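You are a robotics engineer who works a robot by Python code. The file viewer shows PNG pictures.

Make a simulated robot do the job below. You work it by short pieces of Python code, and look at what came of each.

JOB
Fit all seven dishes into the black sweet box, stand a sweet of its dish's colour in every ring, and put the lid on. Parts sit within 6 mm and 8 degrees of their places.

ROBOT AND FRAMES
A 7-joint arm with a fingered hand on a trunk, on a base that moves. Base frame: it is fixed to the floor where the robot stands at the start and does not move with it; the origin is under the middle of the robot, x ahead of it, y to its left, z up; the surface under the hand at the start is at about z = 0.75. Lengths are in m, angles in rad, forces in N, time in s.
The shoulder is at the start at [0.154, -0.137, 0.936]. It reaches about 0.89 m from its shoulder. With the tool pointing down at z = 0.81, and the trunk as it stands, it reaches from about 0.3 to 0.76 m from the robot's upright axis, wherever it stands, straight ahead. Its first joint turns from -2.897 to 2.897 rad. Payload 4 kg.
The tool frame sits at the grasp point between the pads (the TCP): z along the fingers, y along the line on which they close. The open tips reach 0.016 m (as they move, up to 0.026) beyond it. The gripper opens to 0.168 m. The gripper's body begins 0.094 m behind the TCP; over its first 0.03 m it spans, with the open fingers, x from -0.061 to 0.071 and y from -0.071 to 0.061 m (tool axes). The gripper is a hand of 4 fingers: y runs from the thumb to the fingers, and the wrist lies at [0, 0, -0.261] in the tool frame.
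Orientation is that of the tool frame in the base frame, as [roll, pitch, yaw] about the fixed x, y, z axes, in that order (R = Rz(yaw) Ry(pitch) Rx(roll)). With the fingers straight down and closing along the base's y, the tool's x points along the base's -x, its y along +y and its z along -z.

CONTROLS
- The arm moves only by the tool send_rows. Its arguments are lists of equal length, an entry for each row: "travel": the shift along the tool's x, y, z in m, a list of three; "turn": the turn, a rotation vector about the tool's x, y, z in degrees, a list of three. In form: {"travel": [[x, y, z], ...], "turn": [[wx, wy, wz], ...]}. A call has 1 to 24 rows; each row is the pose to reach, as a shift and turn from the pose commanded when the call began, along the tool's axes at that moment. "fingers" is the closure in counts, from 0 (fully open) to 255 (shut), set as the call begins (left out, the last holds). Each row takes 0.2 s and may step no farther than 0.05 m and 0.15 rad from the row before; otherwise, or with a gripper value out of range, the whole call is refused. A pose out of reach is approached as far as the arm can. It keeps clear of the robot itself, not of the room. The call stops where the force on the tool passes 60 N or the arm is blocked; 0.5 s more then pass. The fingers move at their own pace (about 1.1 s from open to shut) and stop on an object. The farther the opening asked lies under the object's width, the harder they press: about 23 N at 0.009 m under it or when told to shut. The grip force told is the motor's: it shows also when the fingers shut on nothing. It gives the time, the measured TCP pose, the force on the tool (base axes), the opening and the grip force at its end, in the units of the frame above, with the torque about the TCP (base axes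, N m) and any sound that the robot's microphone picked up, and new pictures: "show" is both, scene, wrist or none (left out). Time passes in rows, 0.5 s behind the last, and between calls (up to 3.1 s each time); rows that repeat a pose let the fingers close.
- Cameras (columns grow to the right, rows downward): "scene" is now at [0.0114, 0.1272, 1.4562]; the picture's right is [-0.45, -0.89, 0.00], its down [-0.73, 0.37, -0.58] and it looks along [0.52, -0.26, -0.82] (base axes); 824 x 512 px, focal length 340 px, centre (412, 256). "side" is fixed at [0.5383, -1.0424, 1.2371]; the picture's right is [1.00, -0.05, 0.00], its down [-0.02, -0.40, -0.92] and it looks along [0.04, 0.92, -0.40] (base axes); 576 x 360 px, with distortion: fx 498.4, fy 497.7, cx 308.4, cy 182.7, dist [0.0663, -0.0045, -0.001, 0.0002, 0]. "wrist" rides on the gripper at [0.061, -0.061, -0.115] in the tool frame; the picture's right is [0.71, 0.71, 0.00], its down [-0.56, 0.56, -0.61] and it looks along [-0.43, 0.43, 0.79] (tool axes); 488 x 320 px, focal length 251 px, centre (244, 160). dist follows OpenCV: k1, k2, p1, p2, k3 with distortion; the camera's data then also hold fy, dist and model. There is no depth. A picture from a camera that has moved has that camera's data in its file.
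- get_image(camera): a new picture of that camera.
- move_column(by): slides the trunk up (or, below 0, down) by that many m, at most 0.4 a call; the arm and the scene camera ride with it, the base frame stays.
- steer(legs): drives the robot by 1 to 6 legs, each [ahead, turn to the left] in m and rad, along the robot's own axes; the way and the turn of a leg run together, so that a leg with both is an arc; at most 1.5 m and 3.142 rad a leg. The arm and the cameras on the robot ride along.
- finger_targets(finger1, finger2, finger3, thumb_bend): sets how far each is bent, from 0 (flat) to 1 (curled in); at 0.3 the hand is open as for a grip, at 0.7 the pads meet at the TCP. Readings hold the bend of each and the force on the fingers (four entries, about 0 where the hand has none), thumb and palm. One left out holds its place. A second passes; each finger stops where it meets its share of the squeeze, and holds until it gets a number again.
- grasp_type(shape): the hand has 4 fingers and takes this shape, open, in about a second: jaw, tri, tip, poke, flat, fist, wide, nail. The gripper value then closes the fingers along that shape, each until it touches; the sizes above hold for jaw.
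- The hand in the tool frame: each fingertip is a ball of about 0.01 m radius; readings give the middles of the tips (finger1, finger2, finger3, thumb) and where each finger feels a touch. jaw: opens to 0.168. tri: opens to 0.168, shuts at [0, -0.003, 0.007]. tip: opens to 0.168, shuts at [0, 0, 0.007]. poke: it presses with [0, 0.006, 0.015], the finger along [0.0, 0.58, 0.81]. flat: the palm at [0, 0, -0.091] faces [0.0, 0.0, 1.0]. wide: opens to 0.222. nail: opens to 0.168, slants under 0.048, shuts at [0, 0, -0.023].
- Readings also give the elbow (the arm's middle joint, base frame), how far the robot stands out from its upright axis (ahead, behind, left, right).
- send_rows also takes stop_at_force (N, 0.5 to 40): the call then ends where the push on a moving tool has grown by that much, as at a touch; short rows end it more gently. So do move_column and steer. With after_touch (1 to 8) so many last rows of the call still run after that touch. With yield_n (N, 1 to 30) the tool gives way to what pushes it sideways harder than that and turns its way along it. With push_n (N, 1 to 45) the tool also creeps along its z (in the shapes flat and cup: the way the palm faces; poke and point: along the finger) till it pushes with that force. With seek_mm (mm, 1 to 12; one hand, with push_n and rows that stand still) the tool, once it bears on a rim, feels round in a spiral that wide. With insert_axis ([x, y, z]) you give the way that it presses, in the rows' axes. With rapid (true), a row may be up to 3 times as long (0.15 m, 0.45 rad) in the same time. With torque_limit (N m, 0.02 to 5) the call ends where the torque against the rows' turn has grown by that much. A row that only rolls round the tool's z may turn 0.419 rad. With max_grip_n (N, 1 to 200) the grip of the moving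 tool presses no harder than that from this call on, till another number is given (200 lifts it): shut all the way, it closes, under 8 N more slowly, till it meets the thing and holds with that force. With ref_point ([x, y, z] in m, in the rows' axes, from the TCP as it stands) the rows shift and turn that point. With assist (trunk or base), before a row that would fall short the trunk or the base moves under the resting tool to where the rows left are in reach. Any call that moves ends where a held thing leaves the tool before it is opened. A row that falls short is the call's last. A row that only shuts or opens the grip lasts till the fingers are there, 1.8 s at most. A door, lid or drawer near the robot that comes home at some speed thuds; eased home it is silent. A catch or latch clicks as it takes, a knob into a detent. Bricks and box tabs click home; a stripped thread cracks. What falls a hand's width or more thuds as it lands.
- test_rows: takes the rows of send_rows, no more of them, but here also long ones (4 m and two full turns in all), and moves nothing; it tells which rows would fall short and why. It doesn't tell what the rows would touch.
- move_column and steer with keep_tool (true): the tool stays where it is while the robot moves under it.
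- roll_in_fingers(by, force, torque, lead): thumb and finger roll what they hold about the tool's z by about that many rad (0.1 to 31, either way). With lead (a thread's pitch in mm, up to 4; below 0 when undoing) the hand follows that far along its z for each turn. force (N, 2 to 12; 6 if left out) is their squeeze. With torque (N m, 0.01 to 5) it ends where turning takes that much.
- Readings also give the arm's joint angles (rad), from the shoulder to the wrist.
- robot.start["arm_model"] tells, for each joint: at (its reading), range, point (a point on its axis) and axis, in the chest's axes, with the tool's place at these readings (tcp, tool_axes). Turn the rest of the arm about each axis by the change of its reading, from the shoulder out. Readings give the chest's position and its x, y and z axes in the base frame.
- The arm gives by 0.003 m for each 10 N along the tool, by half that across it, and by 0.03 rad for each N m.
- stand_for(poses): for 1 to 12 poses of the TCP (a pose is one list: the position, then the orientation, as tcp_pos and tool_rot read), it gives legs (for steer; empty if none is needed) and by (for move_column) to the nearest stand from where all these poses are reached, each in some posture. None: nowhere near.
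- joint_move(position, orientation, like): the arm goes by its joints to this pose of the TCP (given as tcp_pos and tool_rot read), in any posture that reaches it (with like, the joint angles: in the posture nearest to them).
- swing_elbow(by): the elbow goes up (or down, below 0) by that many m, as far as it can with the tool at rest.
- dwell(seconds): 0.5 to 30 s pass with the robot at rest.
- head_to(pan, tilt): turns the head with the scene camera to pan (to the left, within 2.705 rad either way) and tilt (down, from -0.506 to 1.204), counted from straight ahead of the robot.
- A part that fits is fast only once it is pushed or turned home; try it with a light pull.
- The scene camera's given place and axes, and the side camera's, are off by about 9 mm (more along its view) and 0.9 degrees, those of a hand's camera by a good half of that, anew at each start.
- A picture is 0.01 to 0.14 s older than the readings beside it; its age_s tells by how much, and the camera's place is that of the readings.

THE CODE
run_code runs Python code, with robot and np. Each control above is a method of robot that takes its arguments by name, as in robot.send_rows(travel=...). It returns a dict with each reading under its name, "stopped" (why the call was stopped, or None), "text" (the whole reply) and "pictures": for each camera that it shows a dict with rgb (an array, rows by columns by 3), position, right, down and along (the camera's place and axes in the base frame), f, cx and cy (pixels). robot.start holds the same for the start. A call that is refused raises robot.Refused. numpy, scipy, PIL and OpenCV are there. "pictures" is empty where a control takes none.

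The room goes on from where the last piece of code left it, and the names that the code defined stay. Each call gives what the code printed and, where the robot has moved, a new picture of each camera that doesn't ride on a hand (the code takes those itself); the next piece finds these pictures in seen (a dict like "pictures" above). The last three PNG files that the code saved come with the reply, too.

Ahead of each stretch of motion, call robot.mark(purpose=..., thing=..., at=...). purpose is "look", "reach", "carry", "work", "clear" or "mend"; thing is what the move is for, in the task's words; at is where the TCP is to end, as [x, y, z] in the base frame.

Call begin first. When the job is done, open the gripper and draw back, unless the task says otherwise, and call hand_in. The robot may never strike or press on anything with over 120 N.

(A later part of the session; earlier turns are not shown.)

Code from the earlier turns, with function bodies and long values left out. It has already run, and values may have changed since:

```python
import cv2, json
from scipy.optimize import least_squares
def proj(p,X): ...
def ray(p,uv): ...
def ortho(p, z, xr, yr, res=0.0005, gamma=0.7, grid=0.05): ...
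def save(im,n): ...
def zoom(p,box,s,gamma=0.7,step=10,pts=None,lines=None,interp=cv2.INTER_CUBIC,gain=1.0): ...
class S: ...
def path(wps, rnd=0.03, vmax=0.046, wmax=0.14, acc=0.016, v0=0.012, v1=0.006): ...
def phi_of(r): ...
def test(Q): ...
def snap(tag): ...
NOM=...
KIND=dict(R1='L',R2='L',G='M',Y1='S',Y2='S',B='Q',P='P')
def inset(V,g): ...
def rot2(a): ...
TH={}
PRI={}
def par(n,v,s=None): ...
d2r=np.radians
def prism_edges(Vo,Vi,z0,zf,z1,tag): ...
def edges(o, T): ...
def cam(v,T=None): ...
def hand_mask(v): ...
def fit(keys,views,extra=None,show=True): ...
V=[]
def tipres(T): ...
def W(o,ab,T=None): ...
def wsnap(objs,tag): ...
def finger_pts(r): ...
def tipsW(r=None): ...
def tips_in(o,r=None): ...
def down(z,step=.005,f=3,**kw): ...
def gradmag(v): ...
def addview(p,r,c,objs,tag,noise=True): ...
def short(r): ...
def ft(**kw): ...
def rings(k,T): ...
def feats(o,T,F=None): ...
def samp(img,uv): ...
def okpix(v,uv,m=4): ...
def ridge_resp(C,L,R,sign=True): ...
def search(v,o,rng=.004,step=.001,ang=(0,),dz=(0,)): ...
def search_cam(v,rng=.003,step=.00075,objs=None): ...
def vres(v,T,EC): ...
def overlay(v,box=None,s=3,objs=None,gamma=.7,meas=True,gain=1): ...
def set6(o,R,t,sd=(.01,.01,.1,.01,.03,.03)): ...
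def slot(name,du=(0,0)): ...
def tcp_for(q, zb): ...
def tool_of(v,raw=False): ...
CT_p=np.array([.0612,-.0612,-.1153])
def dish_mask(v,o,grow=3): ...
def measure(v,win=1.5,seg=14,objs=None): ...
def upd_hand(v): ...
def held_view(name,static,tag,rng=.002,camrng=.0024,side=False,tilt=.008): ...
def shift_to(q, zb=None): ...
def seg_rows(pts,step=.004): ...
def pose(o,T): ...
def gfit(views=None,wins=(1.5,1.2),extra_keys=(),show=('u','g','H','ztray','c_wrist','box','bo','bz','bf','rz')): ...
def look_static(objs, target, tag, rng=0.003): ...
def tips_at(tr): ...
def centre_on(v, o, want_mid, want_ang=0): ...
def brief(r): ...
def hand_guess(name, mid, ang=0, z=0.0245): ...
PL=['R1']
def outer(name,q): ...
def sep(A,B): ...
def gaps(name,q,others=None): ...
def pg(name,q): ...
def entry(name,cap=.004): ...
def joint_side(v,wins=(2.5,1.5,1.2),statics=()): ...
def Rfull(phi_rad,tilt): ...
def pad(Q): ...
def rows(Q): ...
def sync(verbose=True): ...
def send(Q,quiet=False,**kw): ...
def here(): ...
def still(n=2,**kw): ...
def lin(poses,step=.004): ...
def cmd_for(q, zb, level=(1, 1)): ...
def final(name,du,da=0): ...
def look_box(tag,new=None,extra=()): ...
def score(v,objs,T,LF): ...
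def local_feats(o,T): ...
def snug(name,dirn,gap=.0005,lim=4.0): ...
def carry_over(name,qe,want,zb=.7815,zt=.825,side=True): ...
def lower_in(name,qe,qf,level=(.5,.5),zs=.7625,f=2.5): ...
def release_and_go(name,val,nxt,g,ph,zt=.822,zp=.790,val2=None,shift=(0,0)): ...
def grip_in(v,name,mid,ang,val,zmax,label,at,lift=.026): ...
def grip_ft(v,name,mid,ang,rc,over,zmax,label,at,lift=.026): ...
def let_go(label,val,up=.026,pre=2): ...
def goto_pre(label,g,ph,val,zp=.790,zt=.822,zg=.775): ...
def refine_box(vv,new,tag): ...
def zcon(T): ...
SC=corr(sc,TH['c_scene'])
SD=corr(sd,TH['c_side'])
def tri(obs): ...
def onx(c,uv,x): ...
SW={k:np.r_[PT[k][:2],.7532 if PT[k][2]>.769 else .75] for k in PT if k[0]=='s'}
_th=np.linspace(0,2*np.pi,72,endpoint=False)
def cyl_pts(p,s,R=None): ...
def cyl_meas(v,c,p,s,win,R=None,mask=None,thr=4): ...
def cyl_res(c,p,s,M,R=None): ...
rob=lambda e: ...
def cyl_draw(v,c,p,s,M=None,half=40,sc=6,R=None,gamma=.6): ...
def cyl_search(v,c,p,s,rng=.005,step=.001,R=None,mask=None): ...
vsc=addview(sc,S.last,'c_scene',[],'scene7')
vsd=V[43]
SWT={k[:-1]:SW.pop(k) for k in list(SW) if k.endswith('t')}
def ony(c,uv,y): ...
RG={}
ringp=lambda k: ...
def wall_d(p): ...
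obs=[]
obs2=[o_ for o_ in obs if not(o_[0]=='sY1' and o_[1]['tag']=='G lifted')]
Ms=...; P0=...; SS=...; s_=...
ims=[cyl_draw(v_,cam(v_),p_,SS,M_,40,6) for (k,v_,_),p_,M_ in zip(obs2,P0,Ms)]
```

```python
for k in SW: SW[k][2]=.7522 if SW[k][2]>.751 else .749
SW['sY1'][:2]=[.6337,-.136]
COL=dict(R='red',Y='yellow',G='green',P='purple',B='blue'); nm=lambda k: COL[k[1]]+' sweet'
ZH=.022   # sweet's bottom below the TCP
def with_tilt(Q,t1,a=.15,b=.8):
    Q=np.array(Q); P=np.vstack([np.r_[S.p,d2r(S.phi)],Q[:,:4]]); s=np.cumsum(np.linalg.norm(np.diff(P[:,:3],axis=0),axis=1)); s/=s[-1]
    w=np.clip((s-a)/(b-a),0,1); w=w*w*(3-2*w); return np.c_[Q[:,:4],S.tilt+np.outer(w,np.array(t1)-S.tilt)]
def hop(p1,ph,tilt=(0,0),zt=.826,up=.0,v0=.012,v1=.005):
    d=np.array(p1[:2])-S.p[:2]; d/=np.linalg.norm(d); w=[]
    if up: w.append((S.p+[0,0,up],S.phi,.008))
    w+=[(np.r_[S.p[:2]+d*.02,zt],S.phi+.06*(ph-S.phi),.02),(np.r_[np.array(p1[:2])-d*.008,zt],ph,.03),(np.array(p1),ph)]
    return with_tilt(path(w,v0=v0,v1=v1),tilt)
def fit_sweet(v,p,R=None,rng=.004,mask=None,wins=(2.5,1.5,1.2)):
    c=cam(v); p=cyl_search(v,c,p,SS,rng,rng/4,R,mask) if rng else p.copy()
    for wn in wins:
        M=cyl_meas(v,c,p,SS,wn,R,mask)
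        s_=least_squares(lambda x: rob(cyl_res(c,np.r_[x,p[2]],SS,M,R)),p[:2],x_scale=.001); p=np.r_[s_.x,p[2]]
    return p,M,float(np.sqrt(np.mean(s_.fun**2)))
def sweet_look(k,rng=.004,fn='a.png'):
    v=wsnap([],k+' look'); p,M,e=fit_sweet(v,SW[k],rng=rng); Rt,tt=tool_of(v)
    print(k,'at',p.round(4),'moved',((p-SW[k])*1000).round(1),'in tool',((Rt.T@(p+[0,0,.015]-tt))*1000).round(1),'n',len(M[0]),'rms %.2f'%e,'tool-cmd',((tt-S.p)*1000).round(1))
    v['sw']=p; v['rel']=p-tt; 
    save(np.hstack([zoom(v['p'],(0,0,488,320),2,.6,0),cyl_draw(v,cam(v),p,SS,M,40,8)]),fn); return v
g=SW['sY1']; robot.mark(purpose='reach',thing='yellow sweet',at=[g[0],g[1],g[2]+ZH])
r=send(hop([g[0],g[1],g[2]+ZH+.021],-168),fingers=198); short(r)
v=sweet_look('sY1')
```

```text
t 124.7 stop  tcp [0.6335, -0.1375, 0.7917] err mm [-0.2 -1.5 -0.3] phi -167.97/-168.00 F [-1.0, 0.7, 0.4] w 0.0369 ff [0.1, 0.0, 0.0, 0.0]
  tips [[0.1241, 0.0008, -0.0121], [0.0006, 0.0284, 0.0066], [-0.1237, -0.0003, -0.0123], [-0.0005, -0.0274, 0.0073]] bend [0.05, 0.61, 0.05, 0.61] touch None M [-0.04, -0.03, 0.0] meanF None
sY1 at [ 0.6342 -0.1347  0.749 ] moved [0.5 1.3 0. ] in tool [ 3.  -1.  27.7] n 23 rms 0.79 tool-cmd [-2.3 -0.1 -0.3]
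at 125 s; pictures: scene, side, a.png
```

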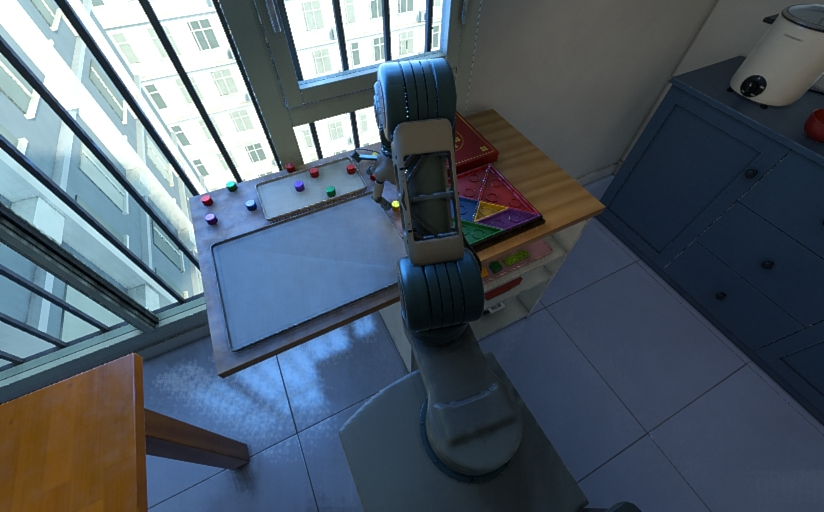

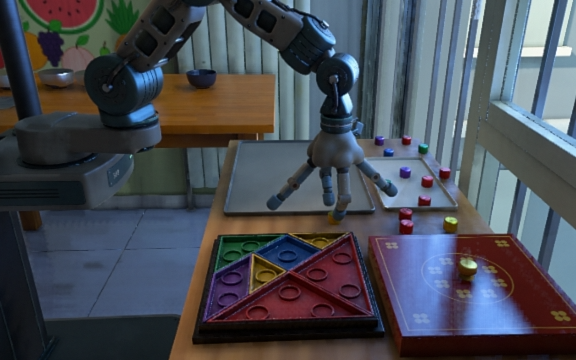

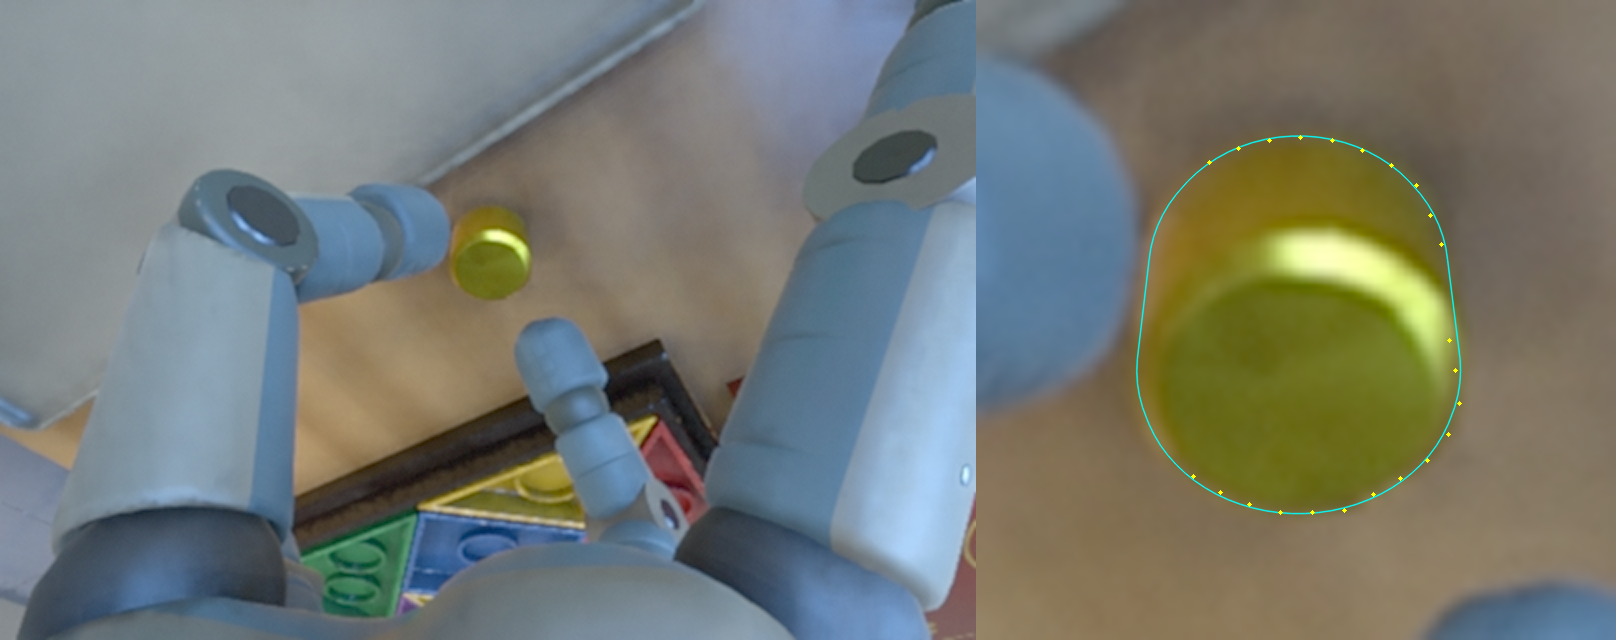

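```python
def sweet_down(k,v,zh=None):
    p1=np.r_[S.p[:2]+v['rel'][:2],SW[k][2]+(zh or ZH)]; h=here(); e=h.copy(); e[:3]=p1
    Q=[h+(e-h)*np.r_[a,a,b,1,1,1] for a,b in ((.6,.15),(1,.45),(1,.8),(1,1))]
    r=send(Q); short(r); return r
r=sweet_down('sY1',v)
v2=sweet_look('sY1',.002)
save(zoom(robot.get_image(camera='side')['pictures']['side'],(270,140,410,240),10,.55),'b.png')
```

```text
t 126.0 stop  tcp [0.6367, -0.1359, 0.7736] err mm [ 0.2 -1.4  2.6] phi -168.25/-168.00 F [0.3, -3.1, 7.0] w 0.0361 ff [0.1, 0.0, 0.0, 6.6]
  tips [[0.1241, 0.0008, -0.0121], [0.0006, 0.0284, 0.0066], [-0.1237, -0.0003, -0.0123], [-0.0003, -0.0248, 0.0057]] bend [0.05, 0.61, 0.05, 0.62] touch [None, None, None, [0.0049, -0.031, 0.0106]] M [0.2, 0.02, -0.02] meanF None
sY1 at [ 0.6348 -0.1359  0.749 ] moved [1.1 0.1 0. ] in tool [-1.4 -0.8 11.8] n 20 rms 0.82 tool-cmd [-0.3 -1.8  4.8]
at 126 s; pictures: scene, side, a.png, b.png
```

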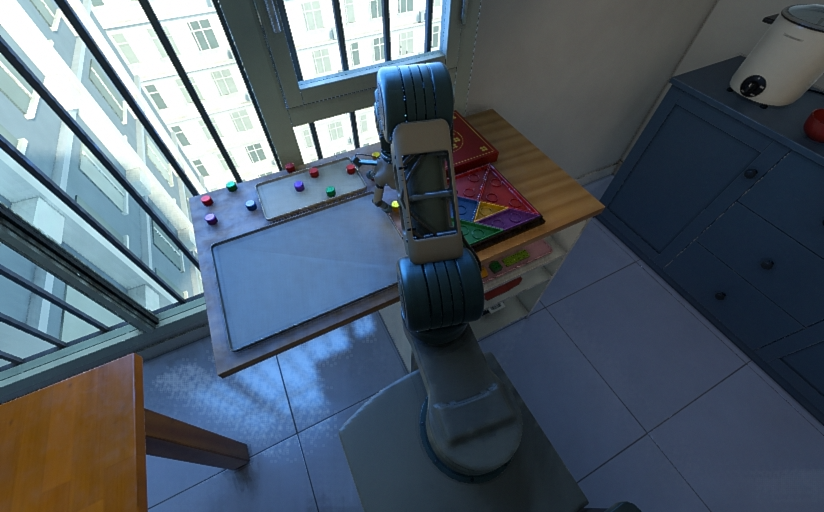

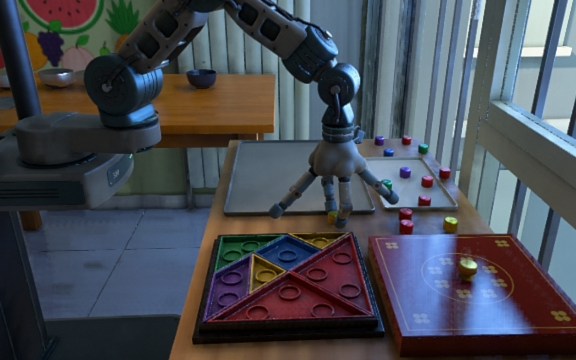

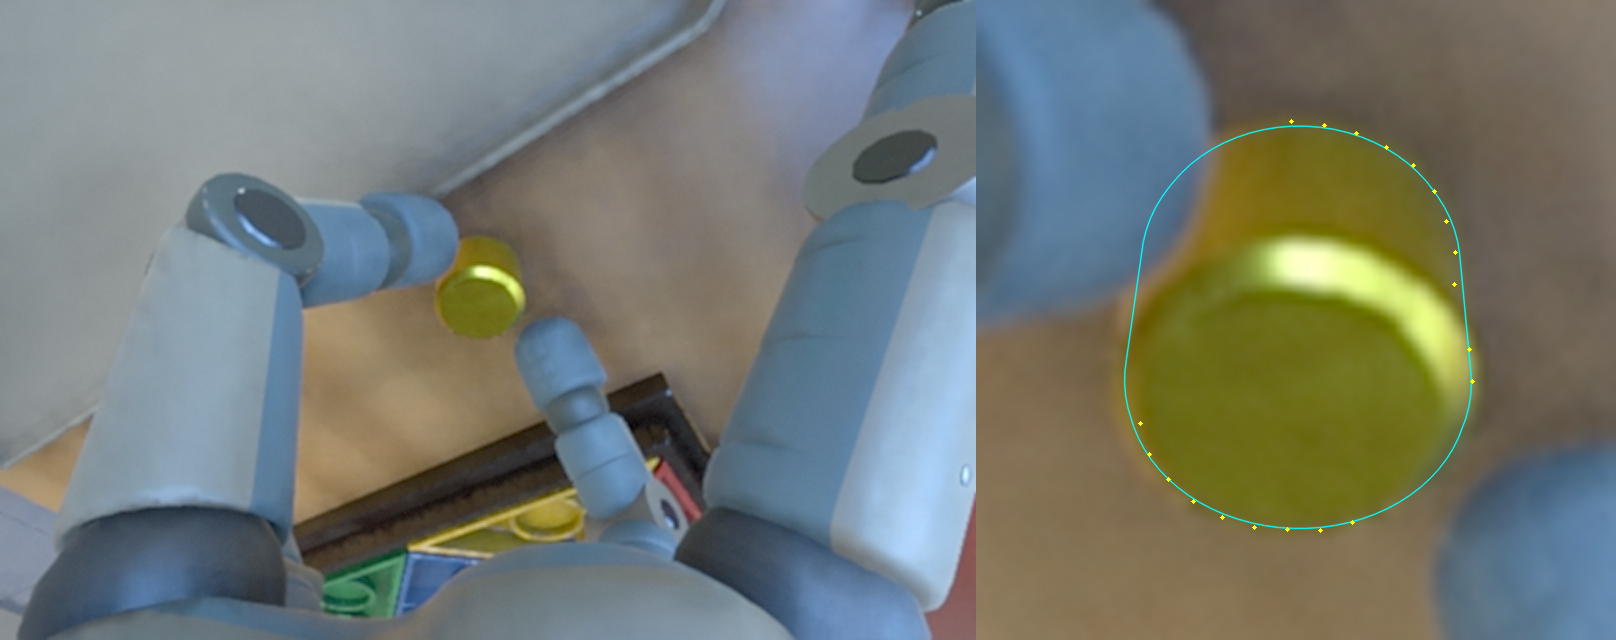

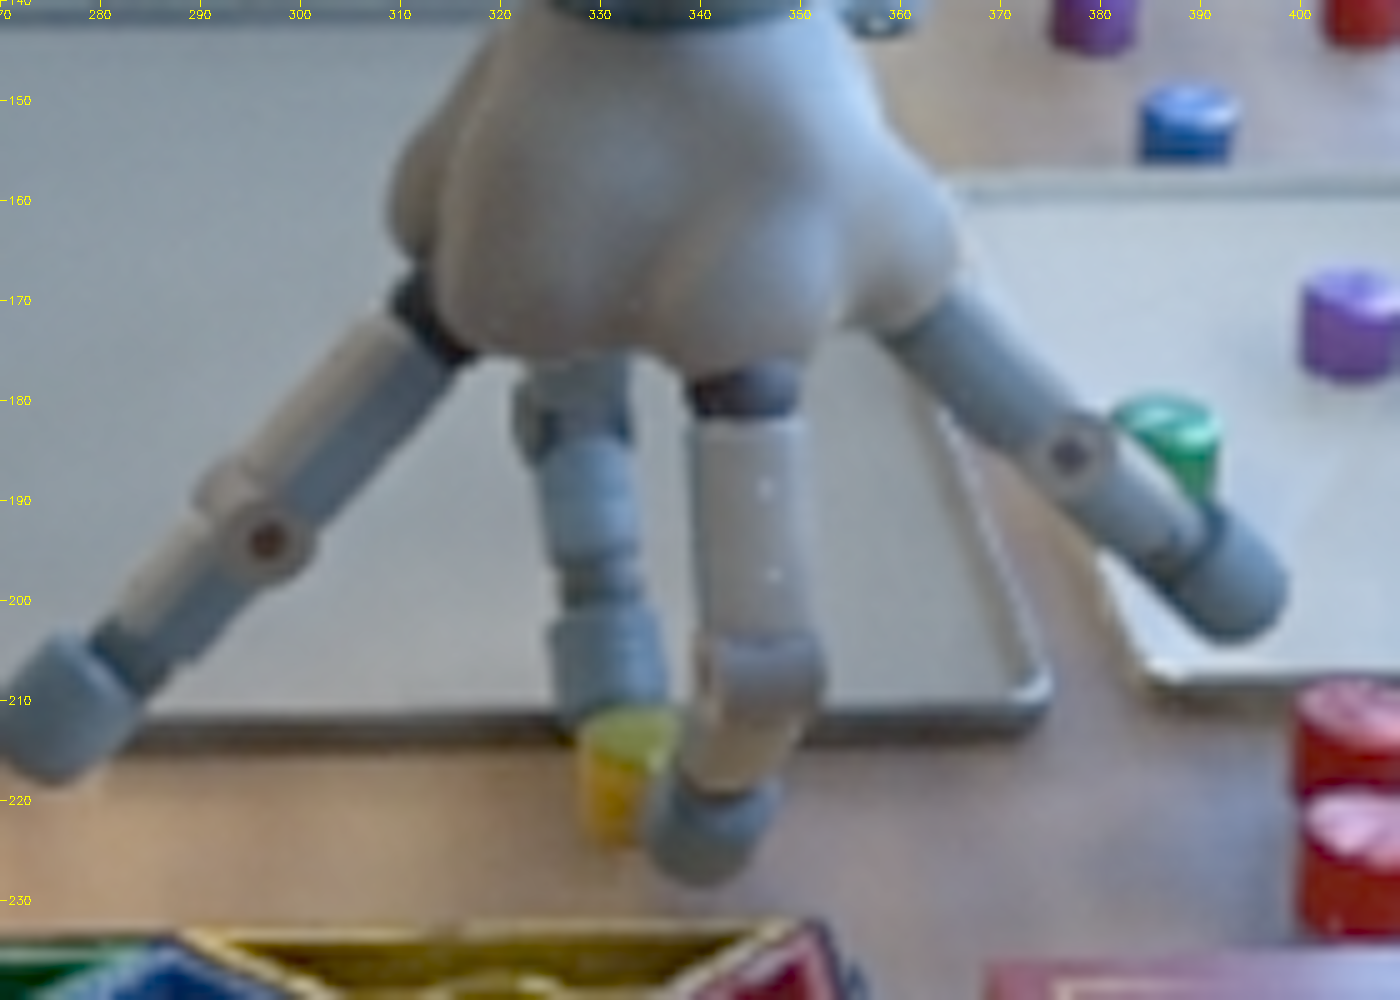

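```python
h=here()
r=send([h+[0,0,.0005,0,0,0]]*2,fingers=255,max_grip_n=8); short(r); print('gf',r['gripper_force'])
v3=sweet_look('sY1',.002,'b.png')
f=r['finger forces']
if min(f[1],f[4])>2:
    c_=ringp('Y1a'); robot.mark(purpose='carry',thing='yellow sweet',at=[c_[0],c_[1],.79])
    r=send(hop([c_[0],c_[1],.7985],-179.5,up=.014,v0=.006)); short(r); print('gf',r['gripper_force'])
    vh=wsnap(['box']+[o+'@b' for o in PL],'sY1 over'); save(overlay(vh,gamma=.55,meas=False),'a.png')
    save(zoom(robot.get_image(camera='side')['pictures']['side'],(205,205,345,305),10,.55),'c.png')
```

```text
t 127.5 stop  tcp [0.6367, -0.1345, 0.771] err mm [ 0.2  0.  -0.5] phi -168.14/-168.00 F [-0.1, -0.3, 0.4] w 0.0238 ff [0.1, 2.8, 0.0, 2.7]
  tips [[0.1118, -0.0003, -0.0034], [0.0005, 0.0221, 0.0065], [-0.1115, 0.0, -0.0024], [-0.0007, -0.0196, 0.0068]] bend [0.16, 0.64, 0.15, 0.64] touch [None, [-0.0009, 0.0137, 0.0069], None, [-0.0018, -0.0141, 0.0061]] M [-0.01, 0.01, -0.02] meanF None
gf 2.9
sY1 at [ 0.634  -0.1349  0.749 ] moved [0.3 1.1 0. ] in tool [-1.7 -0.2  8.4] n 15 rms 0.84 tool-cmd [-0.8 -0.1  0.9]
t 129.8 stop  tcp [0.5013, -0.3484, 0.7985] err mm [-0.5 -0.5  0. ] phi -179.66/-179.50 F [0.7, 0.4, 0.1] w 0.0244 ff [0.0, 2.8, 0.0, 2.7]
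  tips [[0.1085, 0.0003, -0.0004], [0.0005, 0.0221, 0.0065], [-0.1078, -0.0003, -0.0005], [-0.0007, -0.0196, 0.0068]] bend [0.18, 0.64, 0.19, 0.64] touch [None, [-0.002, 0.0142, 0.0068], None, [-0.0016, -0.0129, 0.006]] M [0.02, 0.0, -0.02] meanF None
gf 3.5
at 130 s; pictures: scene, side, b.png, a.png, c.png
```

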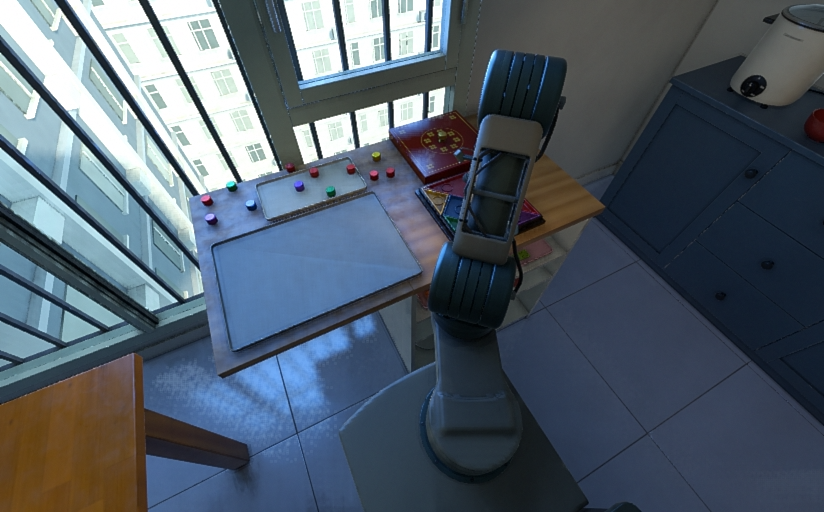

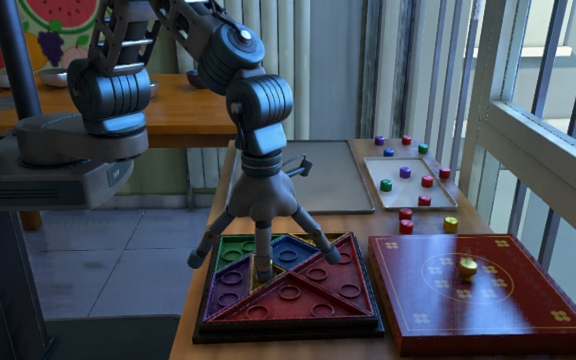

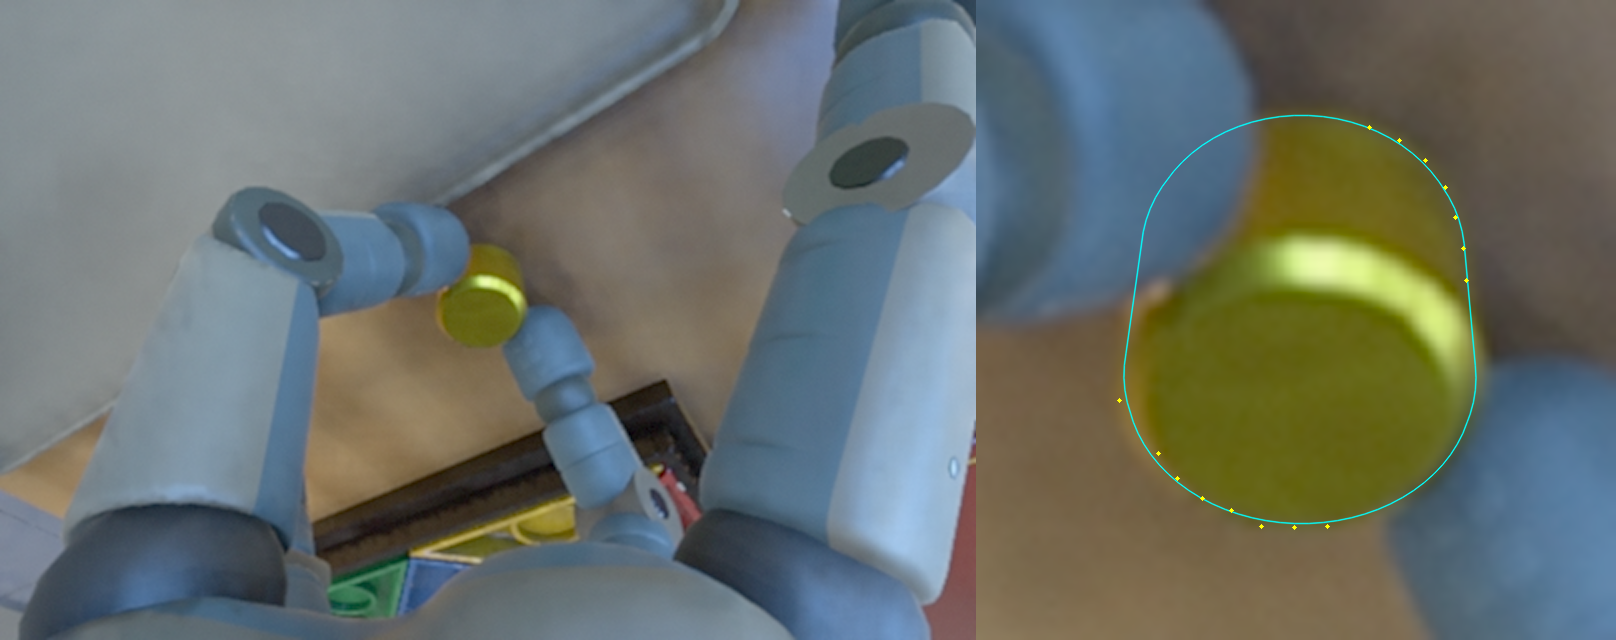

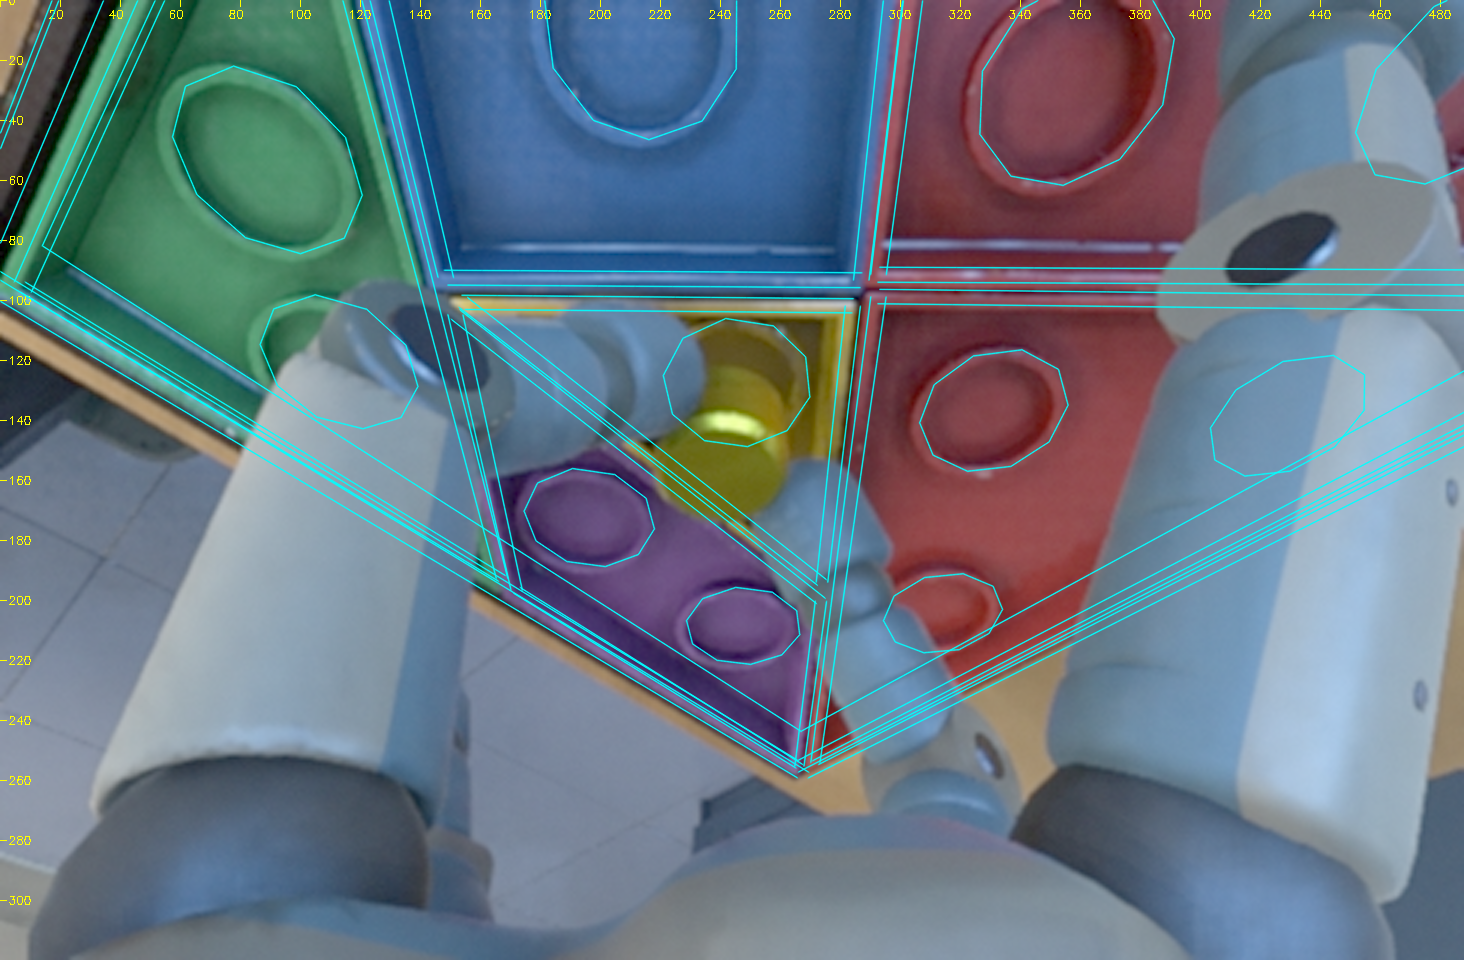

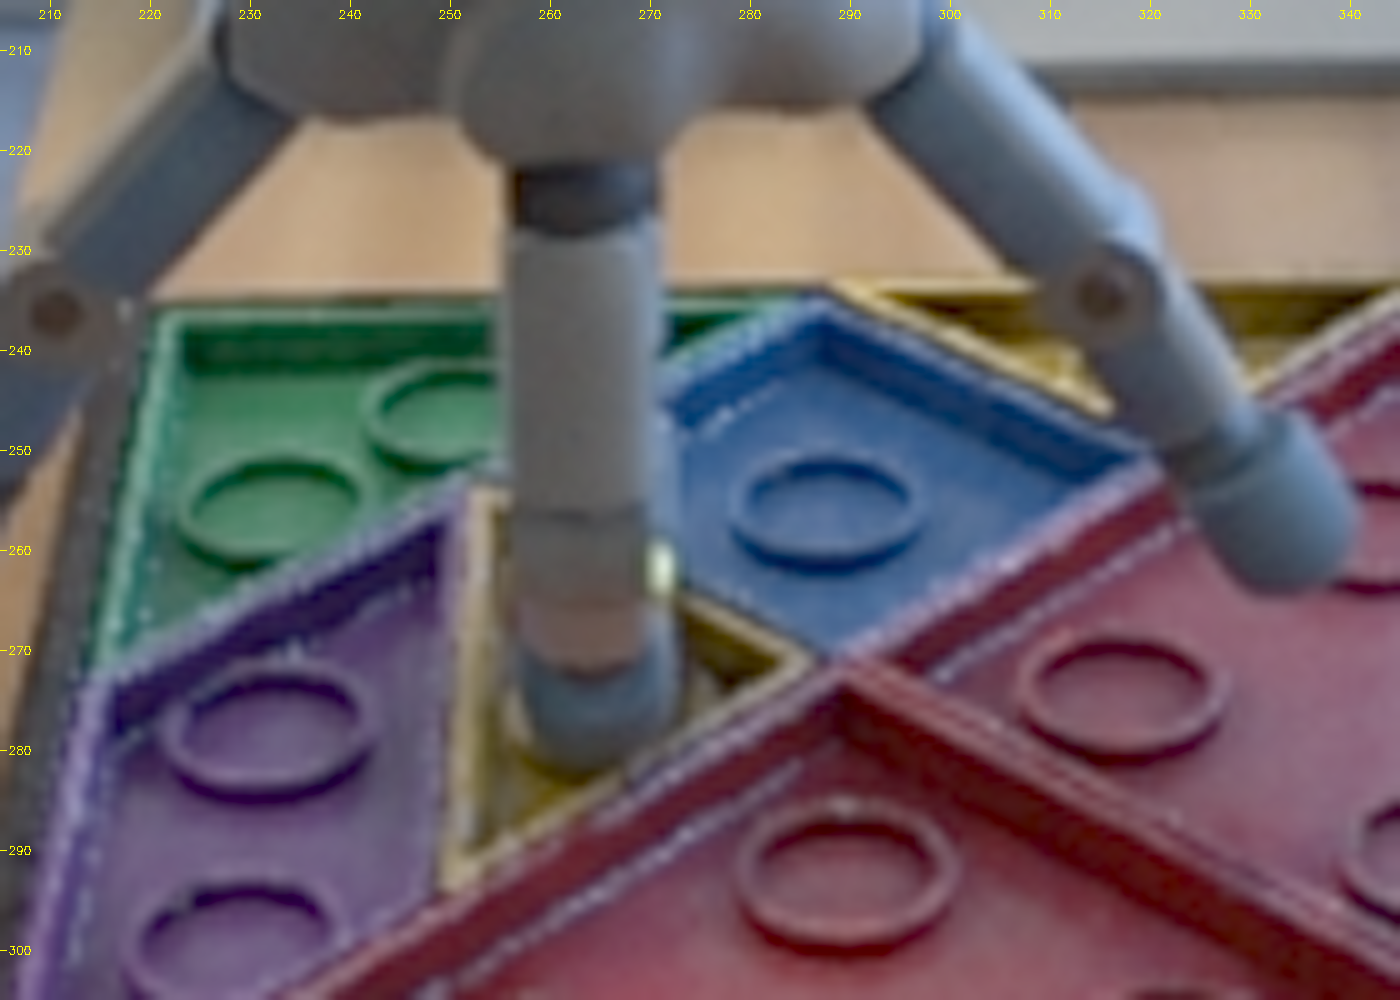

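```python
DONE={}
def sweet_mask(v,p,R=None,grow=3):
    m=np.zeros(v['mask'].shape,np.uint8); c=cam(v); X=cyl_pts(p,SS,R)
    if ((X-c['position'])@c['along']).min()<.03: return m>0
    uv=proj(c,X)
    if np.abs(uv).max()>5000: return m>0
    cv2.fillConvexPoly(m,cv2.convexHull(np.round(uv-.5).astype(np.int32)),1)
    return cv2.dilate(m,np.ones((2*grow+1,2*grow+1),np.uint8))>0
ZF=.7645  # floor of the dishes in the box, picture heights
def over_ring(v,rk,hand,fn='a.png',rng=.0024):
    # hand: the sweet's bottom in the tool frame, and its axes there
    PRI[v['n']]=(np.zeros(6),np.array([.0012]*3+[.0015]*3)); v['skip']=(3,)
    m0=v['mask'].copy(); Rt,tt=tool_of(v); m=m0|sweet_mask(v,tt+Rt@hand,grow=5)
    for k_ in DONE: m|=sweet_mask(v,np.r_[ringp(k_),ZF],grow=5)
    v['mask']=m; objs=[o for o in v['objs'] if o!='box']; sc_=search_cam(v,rng,rng/4,objs=objs)
    o=RG[rk][0]+'@b'; old=TH[o].copy(); PRI[o]=(old,np.array([.0005,.0005,.003]))
    for wn in (2,1.2): measure(v,wn,objs=objs); fit([v['n'],o],[v],show=False)
    v['mask']=m0; Rt,tt=tool_of(v); p0=tt+Rt@hand
    p,M,e=fit_sweet(v,p0,rng=0,wins=(2.5,1.5))
    ring=ringp(rk); v['sw']=p; v['err0']=ring-p0[:2]; v['err']=ring-p[:2]
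    print('reg',sc_,{k_:len(a[0]) for k_,a in v['A'].items()},'dish moved',((TH[o]-old)*[1000,1000,57.3]).round(1),'tool-cmd',((tt-S.p)*1000).round(1))
    print('in hand',((Rt.T@(p-tt))*1000).round(1),'was',(hand*1000).round(1),'n',len(M[0]),'rms %.2f'%e,'ring-sweet mm',(v['err']*1000).round(1),'by grip picture',(v['err0']*1000).round(1),'bottom z %.4f'%p[2])
    c=cam(v); uv=proj(c,cyl_pts(p,SS)); hull=cv2.convexHull(uv.astype(np.float32))[:,0]
    L=[np.r_[hull,hull[:1]]]+[proj(c,np.c_[ring+rr*np.c_[np.cos(_th),np.sin(_th)],np.full(72,.767)])[np.r_[:72,0]] for rr in(.0147,.0167)]
    bx=(204,90,284,190); z1=zoom(c,bx,7,.55,0,lines=L)
    for q in M[2]: cv2.circle(z1,tuple(((q-bx[:2])*7).astype(int).tolist()),2,(255,0,0),-1)
    a=overlay(v,s=2,gamma=.55); im=np.zeros((700,976+560,3),np.uint8); im[:640,:976]=a; im[:,976:]=z1; save(im,fn)
    return v
Rt,tt=tool_of(v3); hand=Rt.T@(v3['sw']-tt); print(hand)
hand=hand+(.0223-hand[2])*(hand-CT_p)/(hand-CT_p)[2]
vh=over_ring(vh,'Y1a',hand)
save(zoom(vh['p'],(204,90,284,190),10,.55,0),'b.png')
```

```text
[-0.0017 -0.0002  0.0234]
reg (np.float64(6.01), array([ 0.0018, -0.0012])) {'R1@b': 23, 'P@b': 24, 'B@b': 22, 'G@b': 29, 'R2@b': 14, 'Y1@b': 7} dish moved [ 0.2 -0.   0. ] tool-cmd [-1.1 -0.7 -1. ]
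in hand [-1.  -0.5 22.3] was [-1.2 -0.7 22.3] n 15 rms 1.06 ring-sweet mm [2.3 0.3] by grip picture [2.5 0.1] bottom z 0.7752
at 130 s; pictures: a.png, b.png
```

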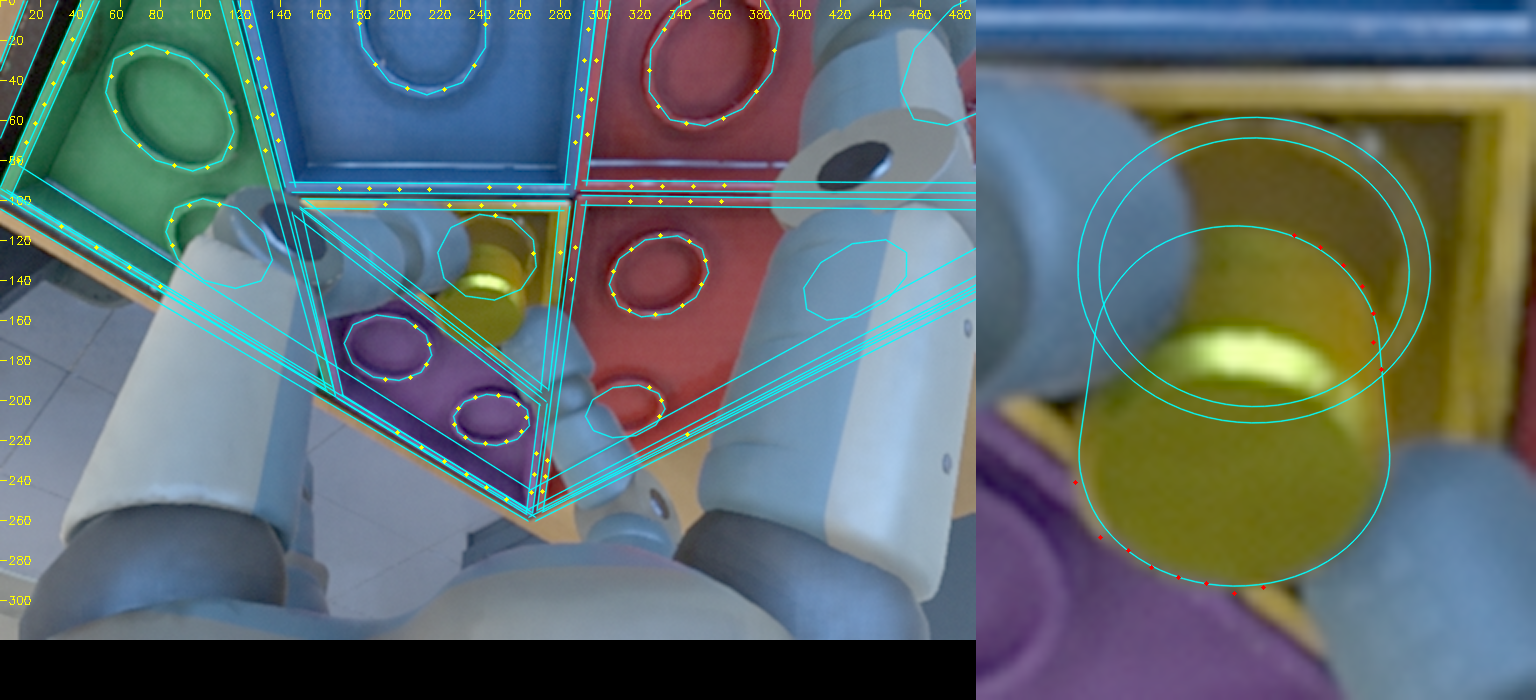

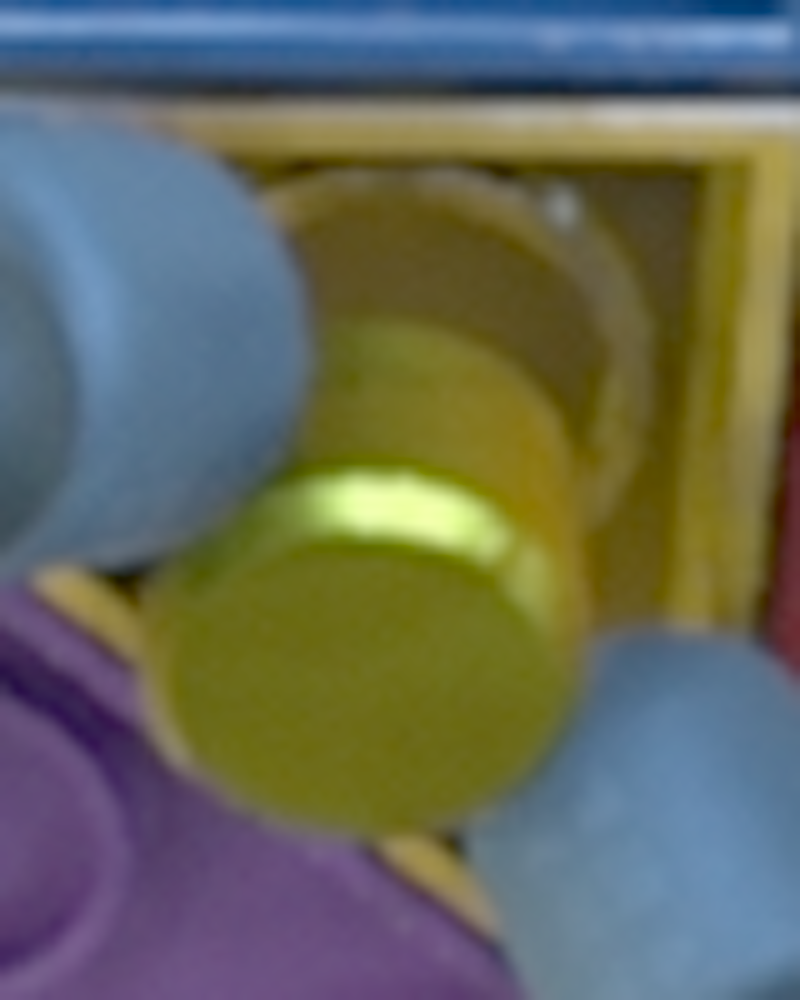

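```python
h=here(); e=np.r_[vh['err'],0,0,0,0]; dz=np.array([0,0,-1,0,0,0.])
Q=[h+e*.7+dz*.0015,h+e+dz*.0035]+[h+e+dz*z for z in np.arange(.0055,.0141,.0017)]
r=send(Q,stop_at_force=2); short(r)
vd=wsnap(['box']+[o+'@b' for o in PL],'sY1 down'); vd=over_ring(vd,'Y1a',hand)
save(zoom(vd['p'],(204,90,284,190),10,.55,0),'b.png')
```

```text
t 131.1 stop stopped in row 4: the force on the tool changed by as much a tcp [0.504, -0.3483, 0.7936] err mm [-0.2 -0.7 -0.3] phi -179.66/-179.50 F [0.4, -0.9, 0.5] w 0.0245 ff [0.1, 3.7, 0.0, 4.0]
  tips [[0.1062, -0.0002, -0.0009], [0.0, 0.0212, 0.0055], [-0.1063, 0.001, 0.0003], [-0.0007, -0.0196, 0.0068]] bend [0.2, 0.65, 0.2, 0.64] touch [None, [-0.0018, 0.0135, 0.0057], None, [-0.0004, -0.0138, 0.0072]] M [-0.02, 0.0, -0.02] meanF None
reg (np.float64(6.24), array([ 0.0012, -0.0006])) {'R1@b': 22, 'P@b': 26, 'B@b': 20, 'G@b': 29, 'R2@b': 16, 'Y1@b': 3} dish moved [ 1.  -0.2 -0. ] tool-cmd [-0.3 -0.4 -0.3]
in hand [-1.2 -0.4 22.3] was [-1.2 -0.7 22.3] n 14 rms 1.10 ring-sweet mm [ 0.2 -0.3] by grip picture [ 0.2 -0.6] bottom z 0.7714
at 131 s; pictures: scene, side, a.png, b.png
```

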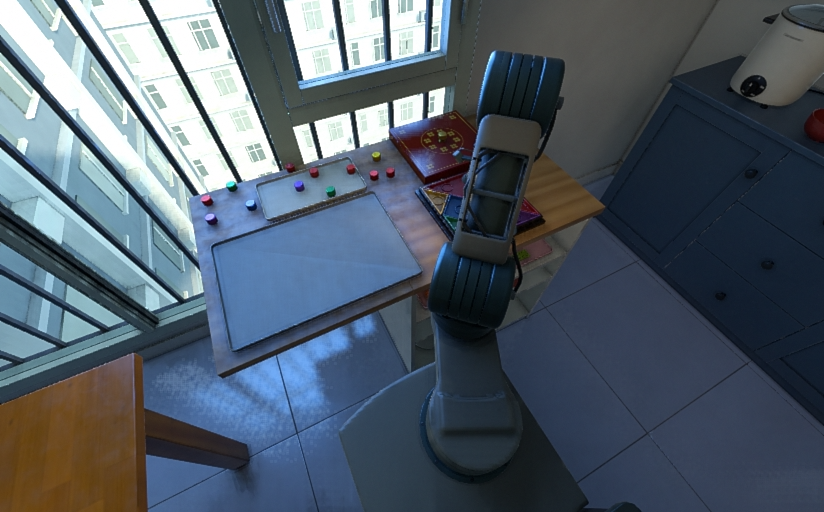

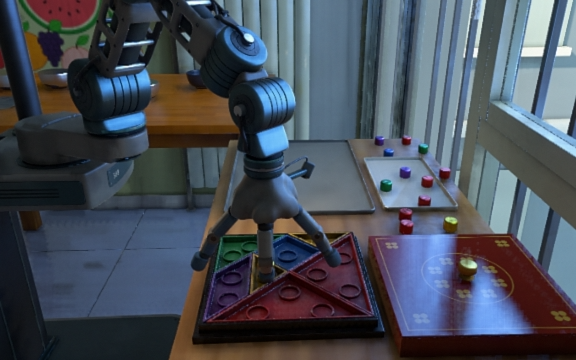

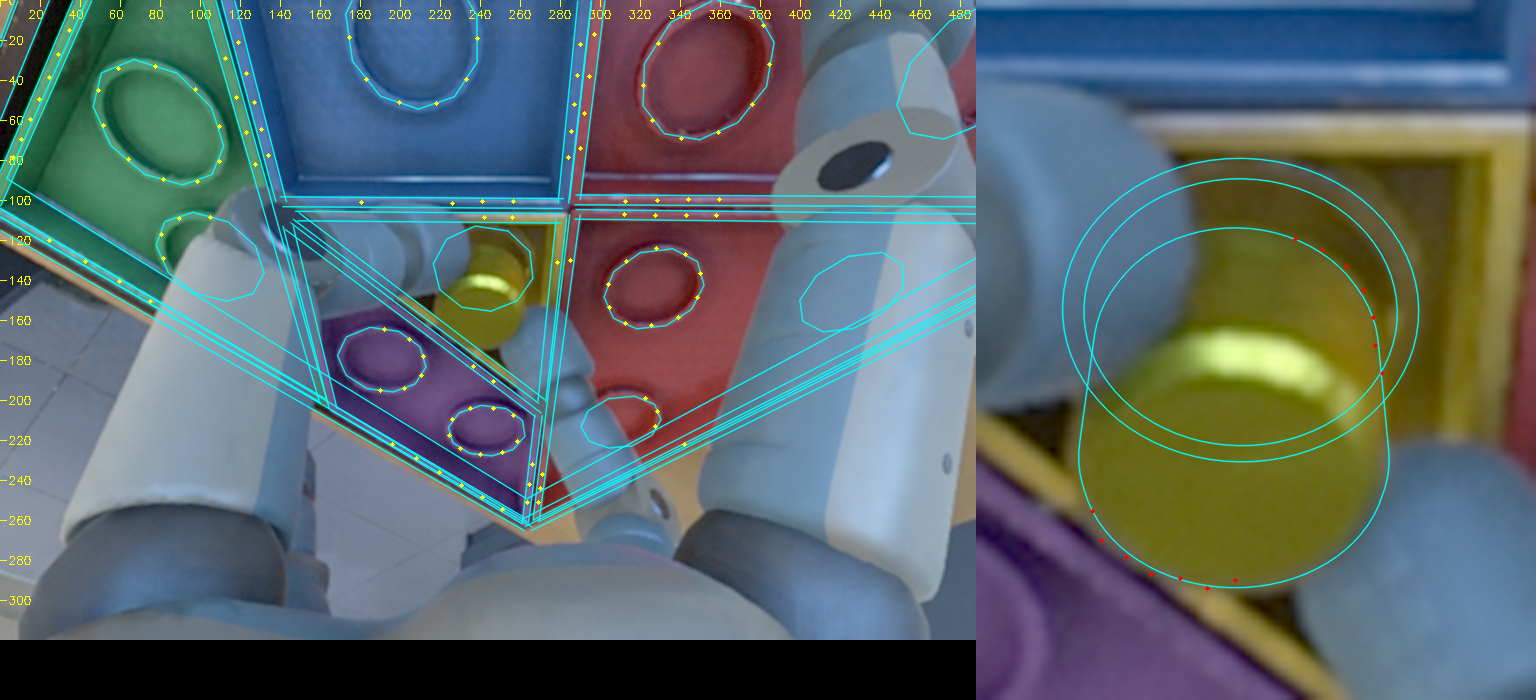

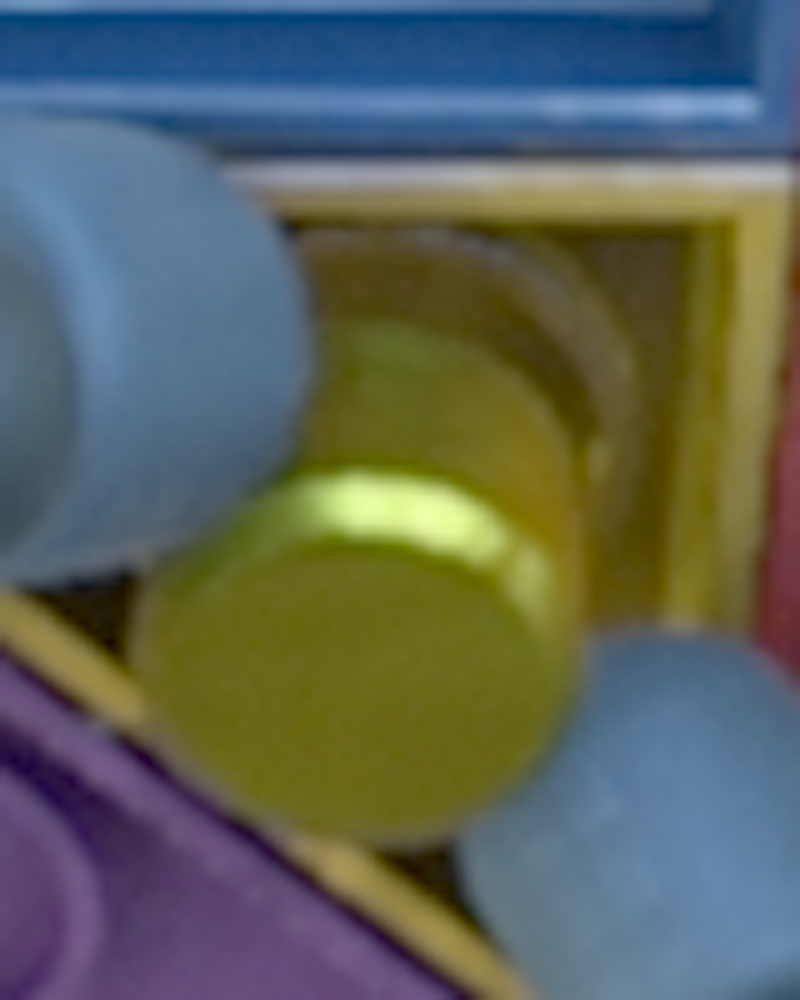

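```python
ok=let_go('yellow sweet',203,up=.032)
DONE['Y1a']='sY1'
def check_ring(rk,fn='a.png',v=None):
    v=v or wsnap(['box']+[o+'@b' for o in PL],rk+' check'); PRI[v['n']]=(np.zeros(6),np.array([.0012]*3+[.0015]*3)); v['skip']=(3,)
    m0=v['mask'].copy(); m=m0.copy()
    for k_ in DONE: m|=sweet_mask(v,np.r_[ringp(k_),ZF],grow=5)
    v['mask']=m; objs=[o for o in v['objs'] if o!='box']; search_cam(v,.0024,.0006,objs=objs)
    for wn in (2,1.2): measure(v,wn,objs=objs); fit([v['n']],[v],show=False)
    v['mask']=m0; p,M,e=fit_sweet(v,np.r_[ringp(rk),ZF],rng=.003); c=cam(v)
    print(rk,'sweet - ring mm',((p[:2]-ringp(rk))*1000).round(1),'n',len(M[0]),'rms %.2f'%e)
    m_=proj(c,p+[0,0,.01])[0]; x0,y0=int(np.clip(m_[0]-35,0,418)),int(np.clip(m_[1]-35,0,250))
    a=zoom(c,(x0,y0,x0+70,y0+70),9,.55,0); b=cyl_draw(v,c,p,SS,M,35,9)
    save(np.hstack([a,b]),fn); return v
vc=check_ring('Y1a')
save(zoom(robot.get_image(camera='side')['pictures']['side'],(205,205,345,305),10,.55),'b.png')
```

```text
t 133.4 stop  tcp [0.5044, -0.3468, 0.825] err mm [ 0.2  0.8 -0.9] phi -179.66/-179.50 F [-0.3, 0.7, -0.6] w 0.0329 ff [0.0, 0.0, 0.0, 0.0]
  tips [[0.1236, 0.0, -0.0117], [-0.0003, 0.0265, 0.0068], [-0.1241, 0.0004, -0.0121], [-0.0002, -0.0276, 0.0074]] bend [0.05, 0.62, 0.05, 0.62] touch None M [-0.02, 0.0, 0.01] meanF None
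Y1a sweet - ring mm [-3.8 -5.3] n 9 rms 0.77
at 133 s; pictures: scene, side, a.png, b.png
```

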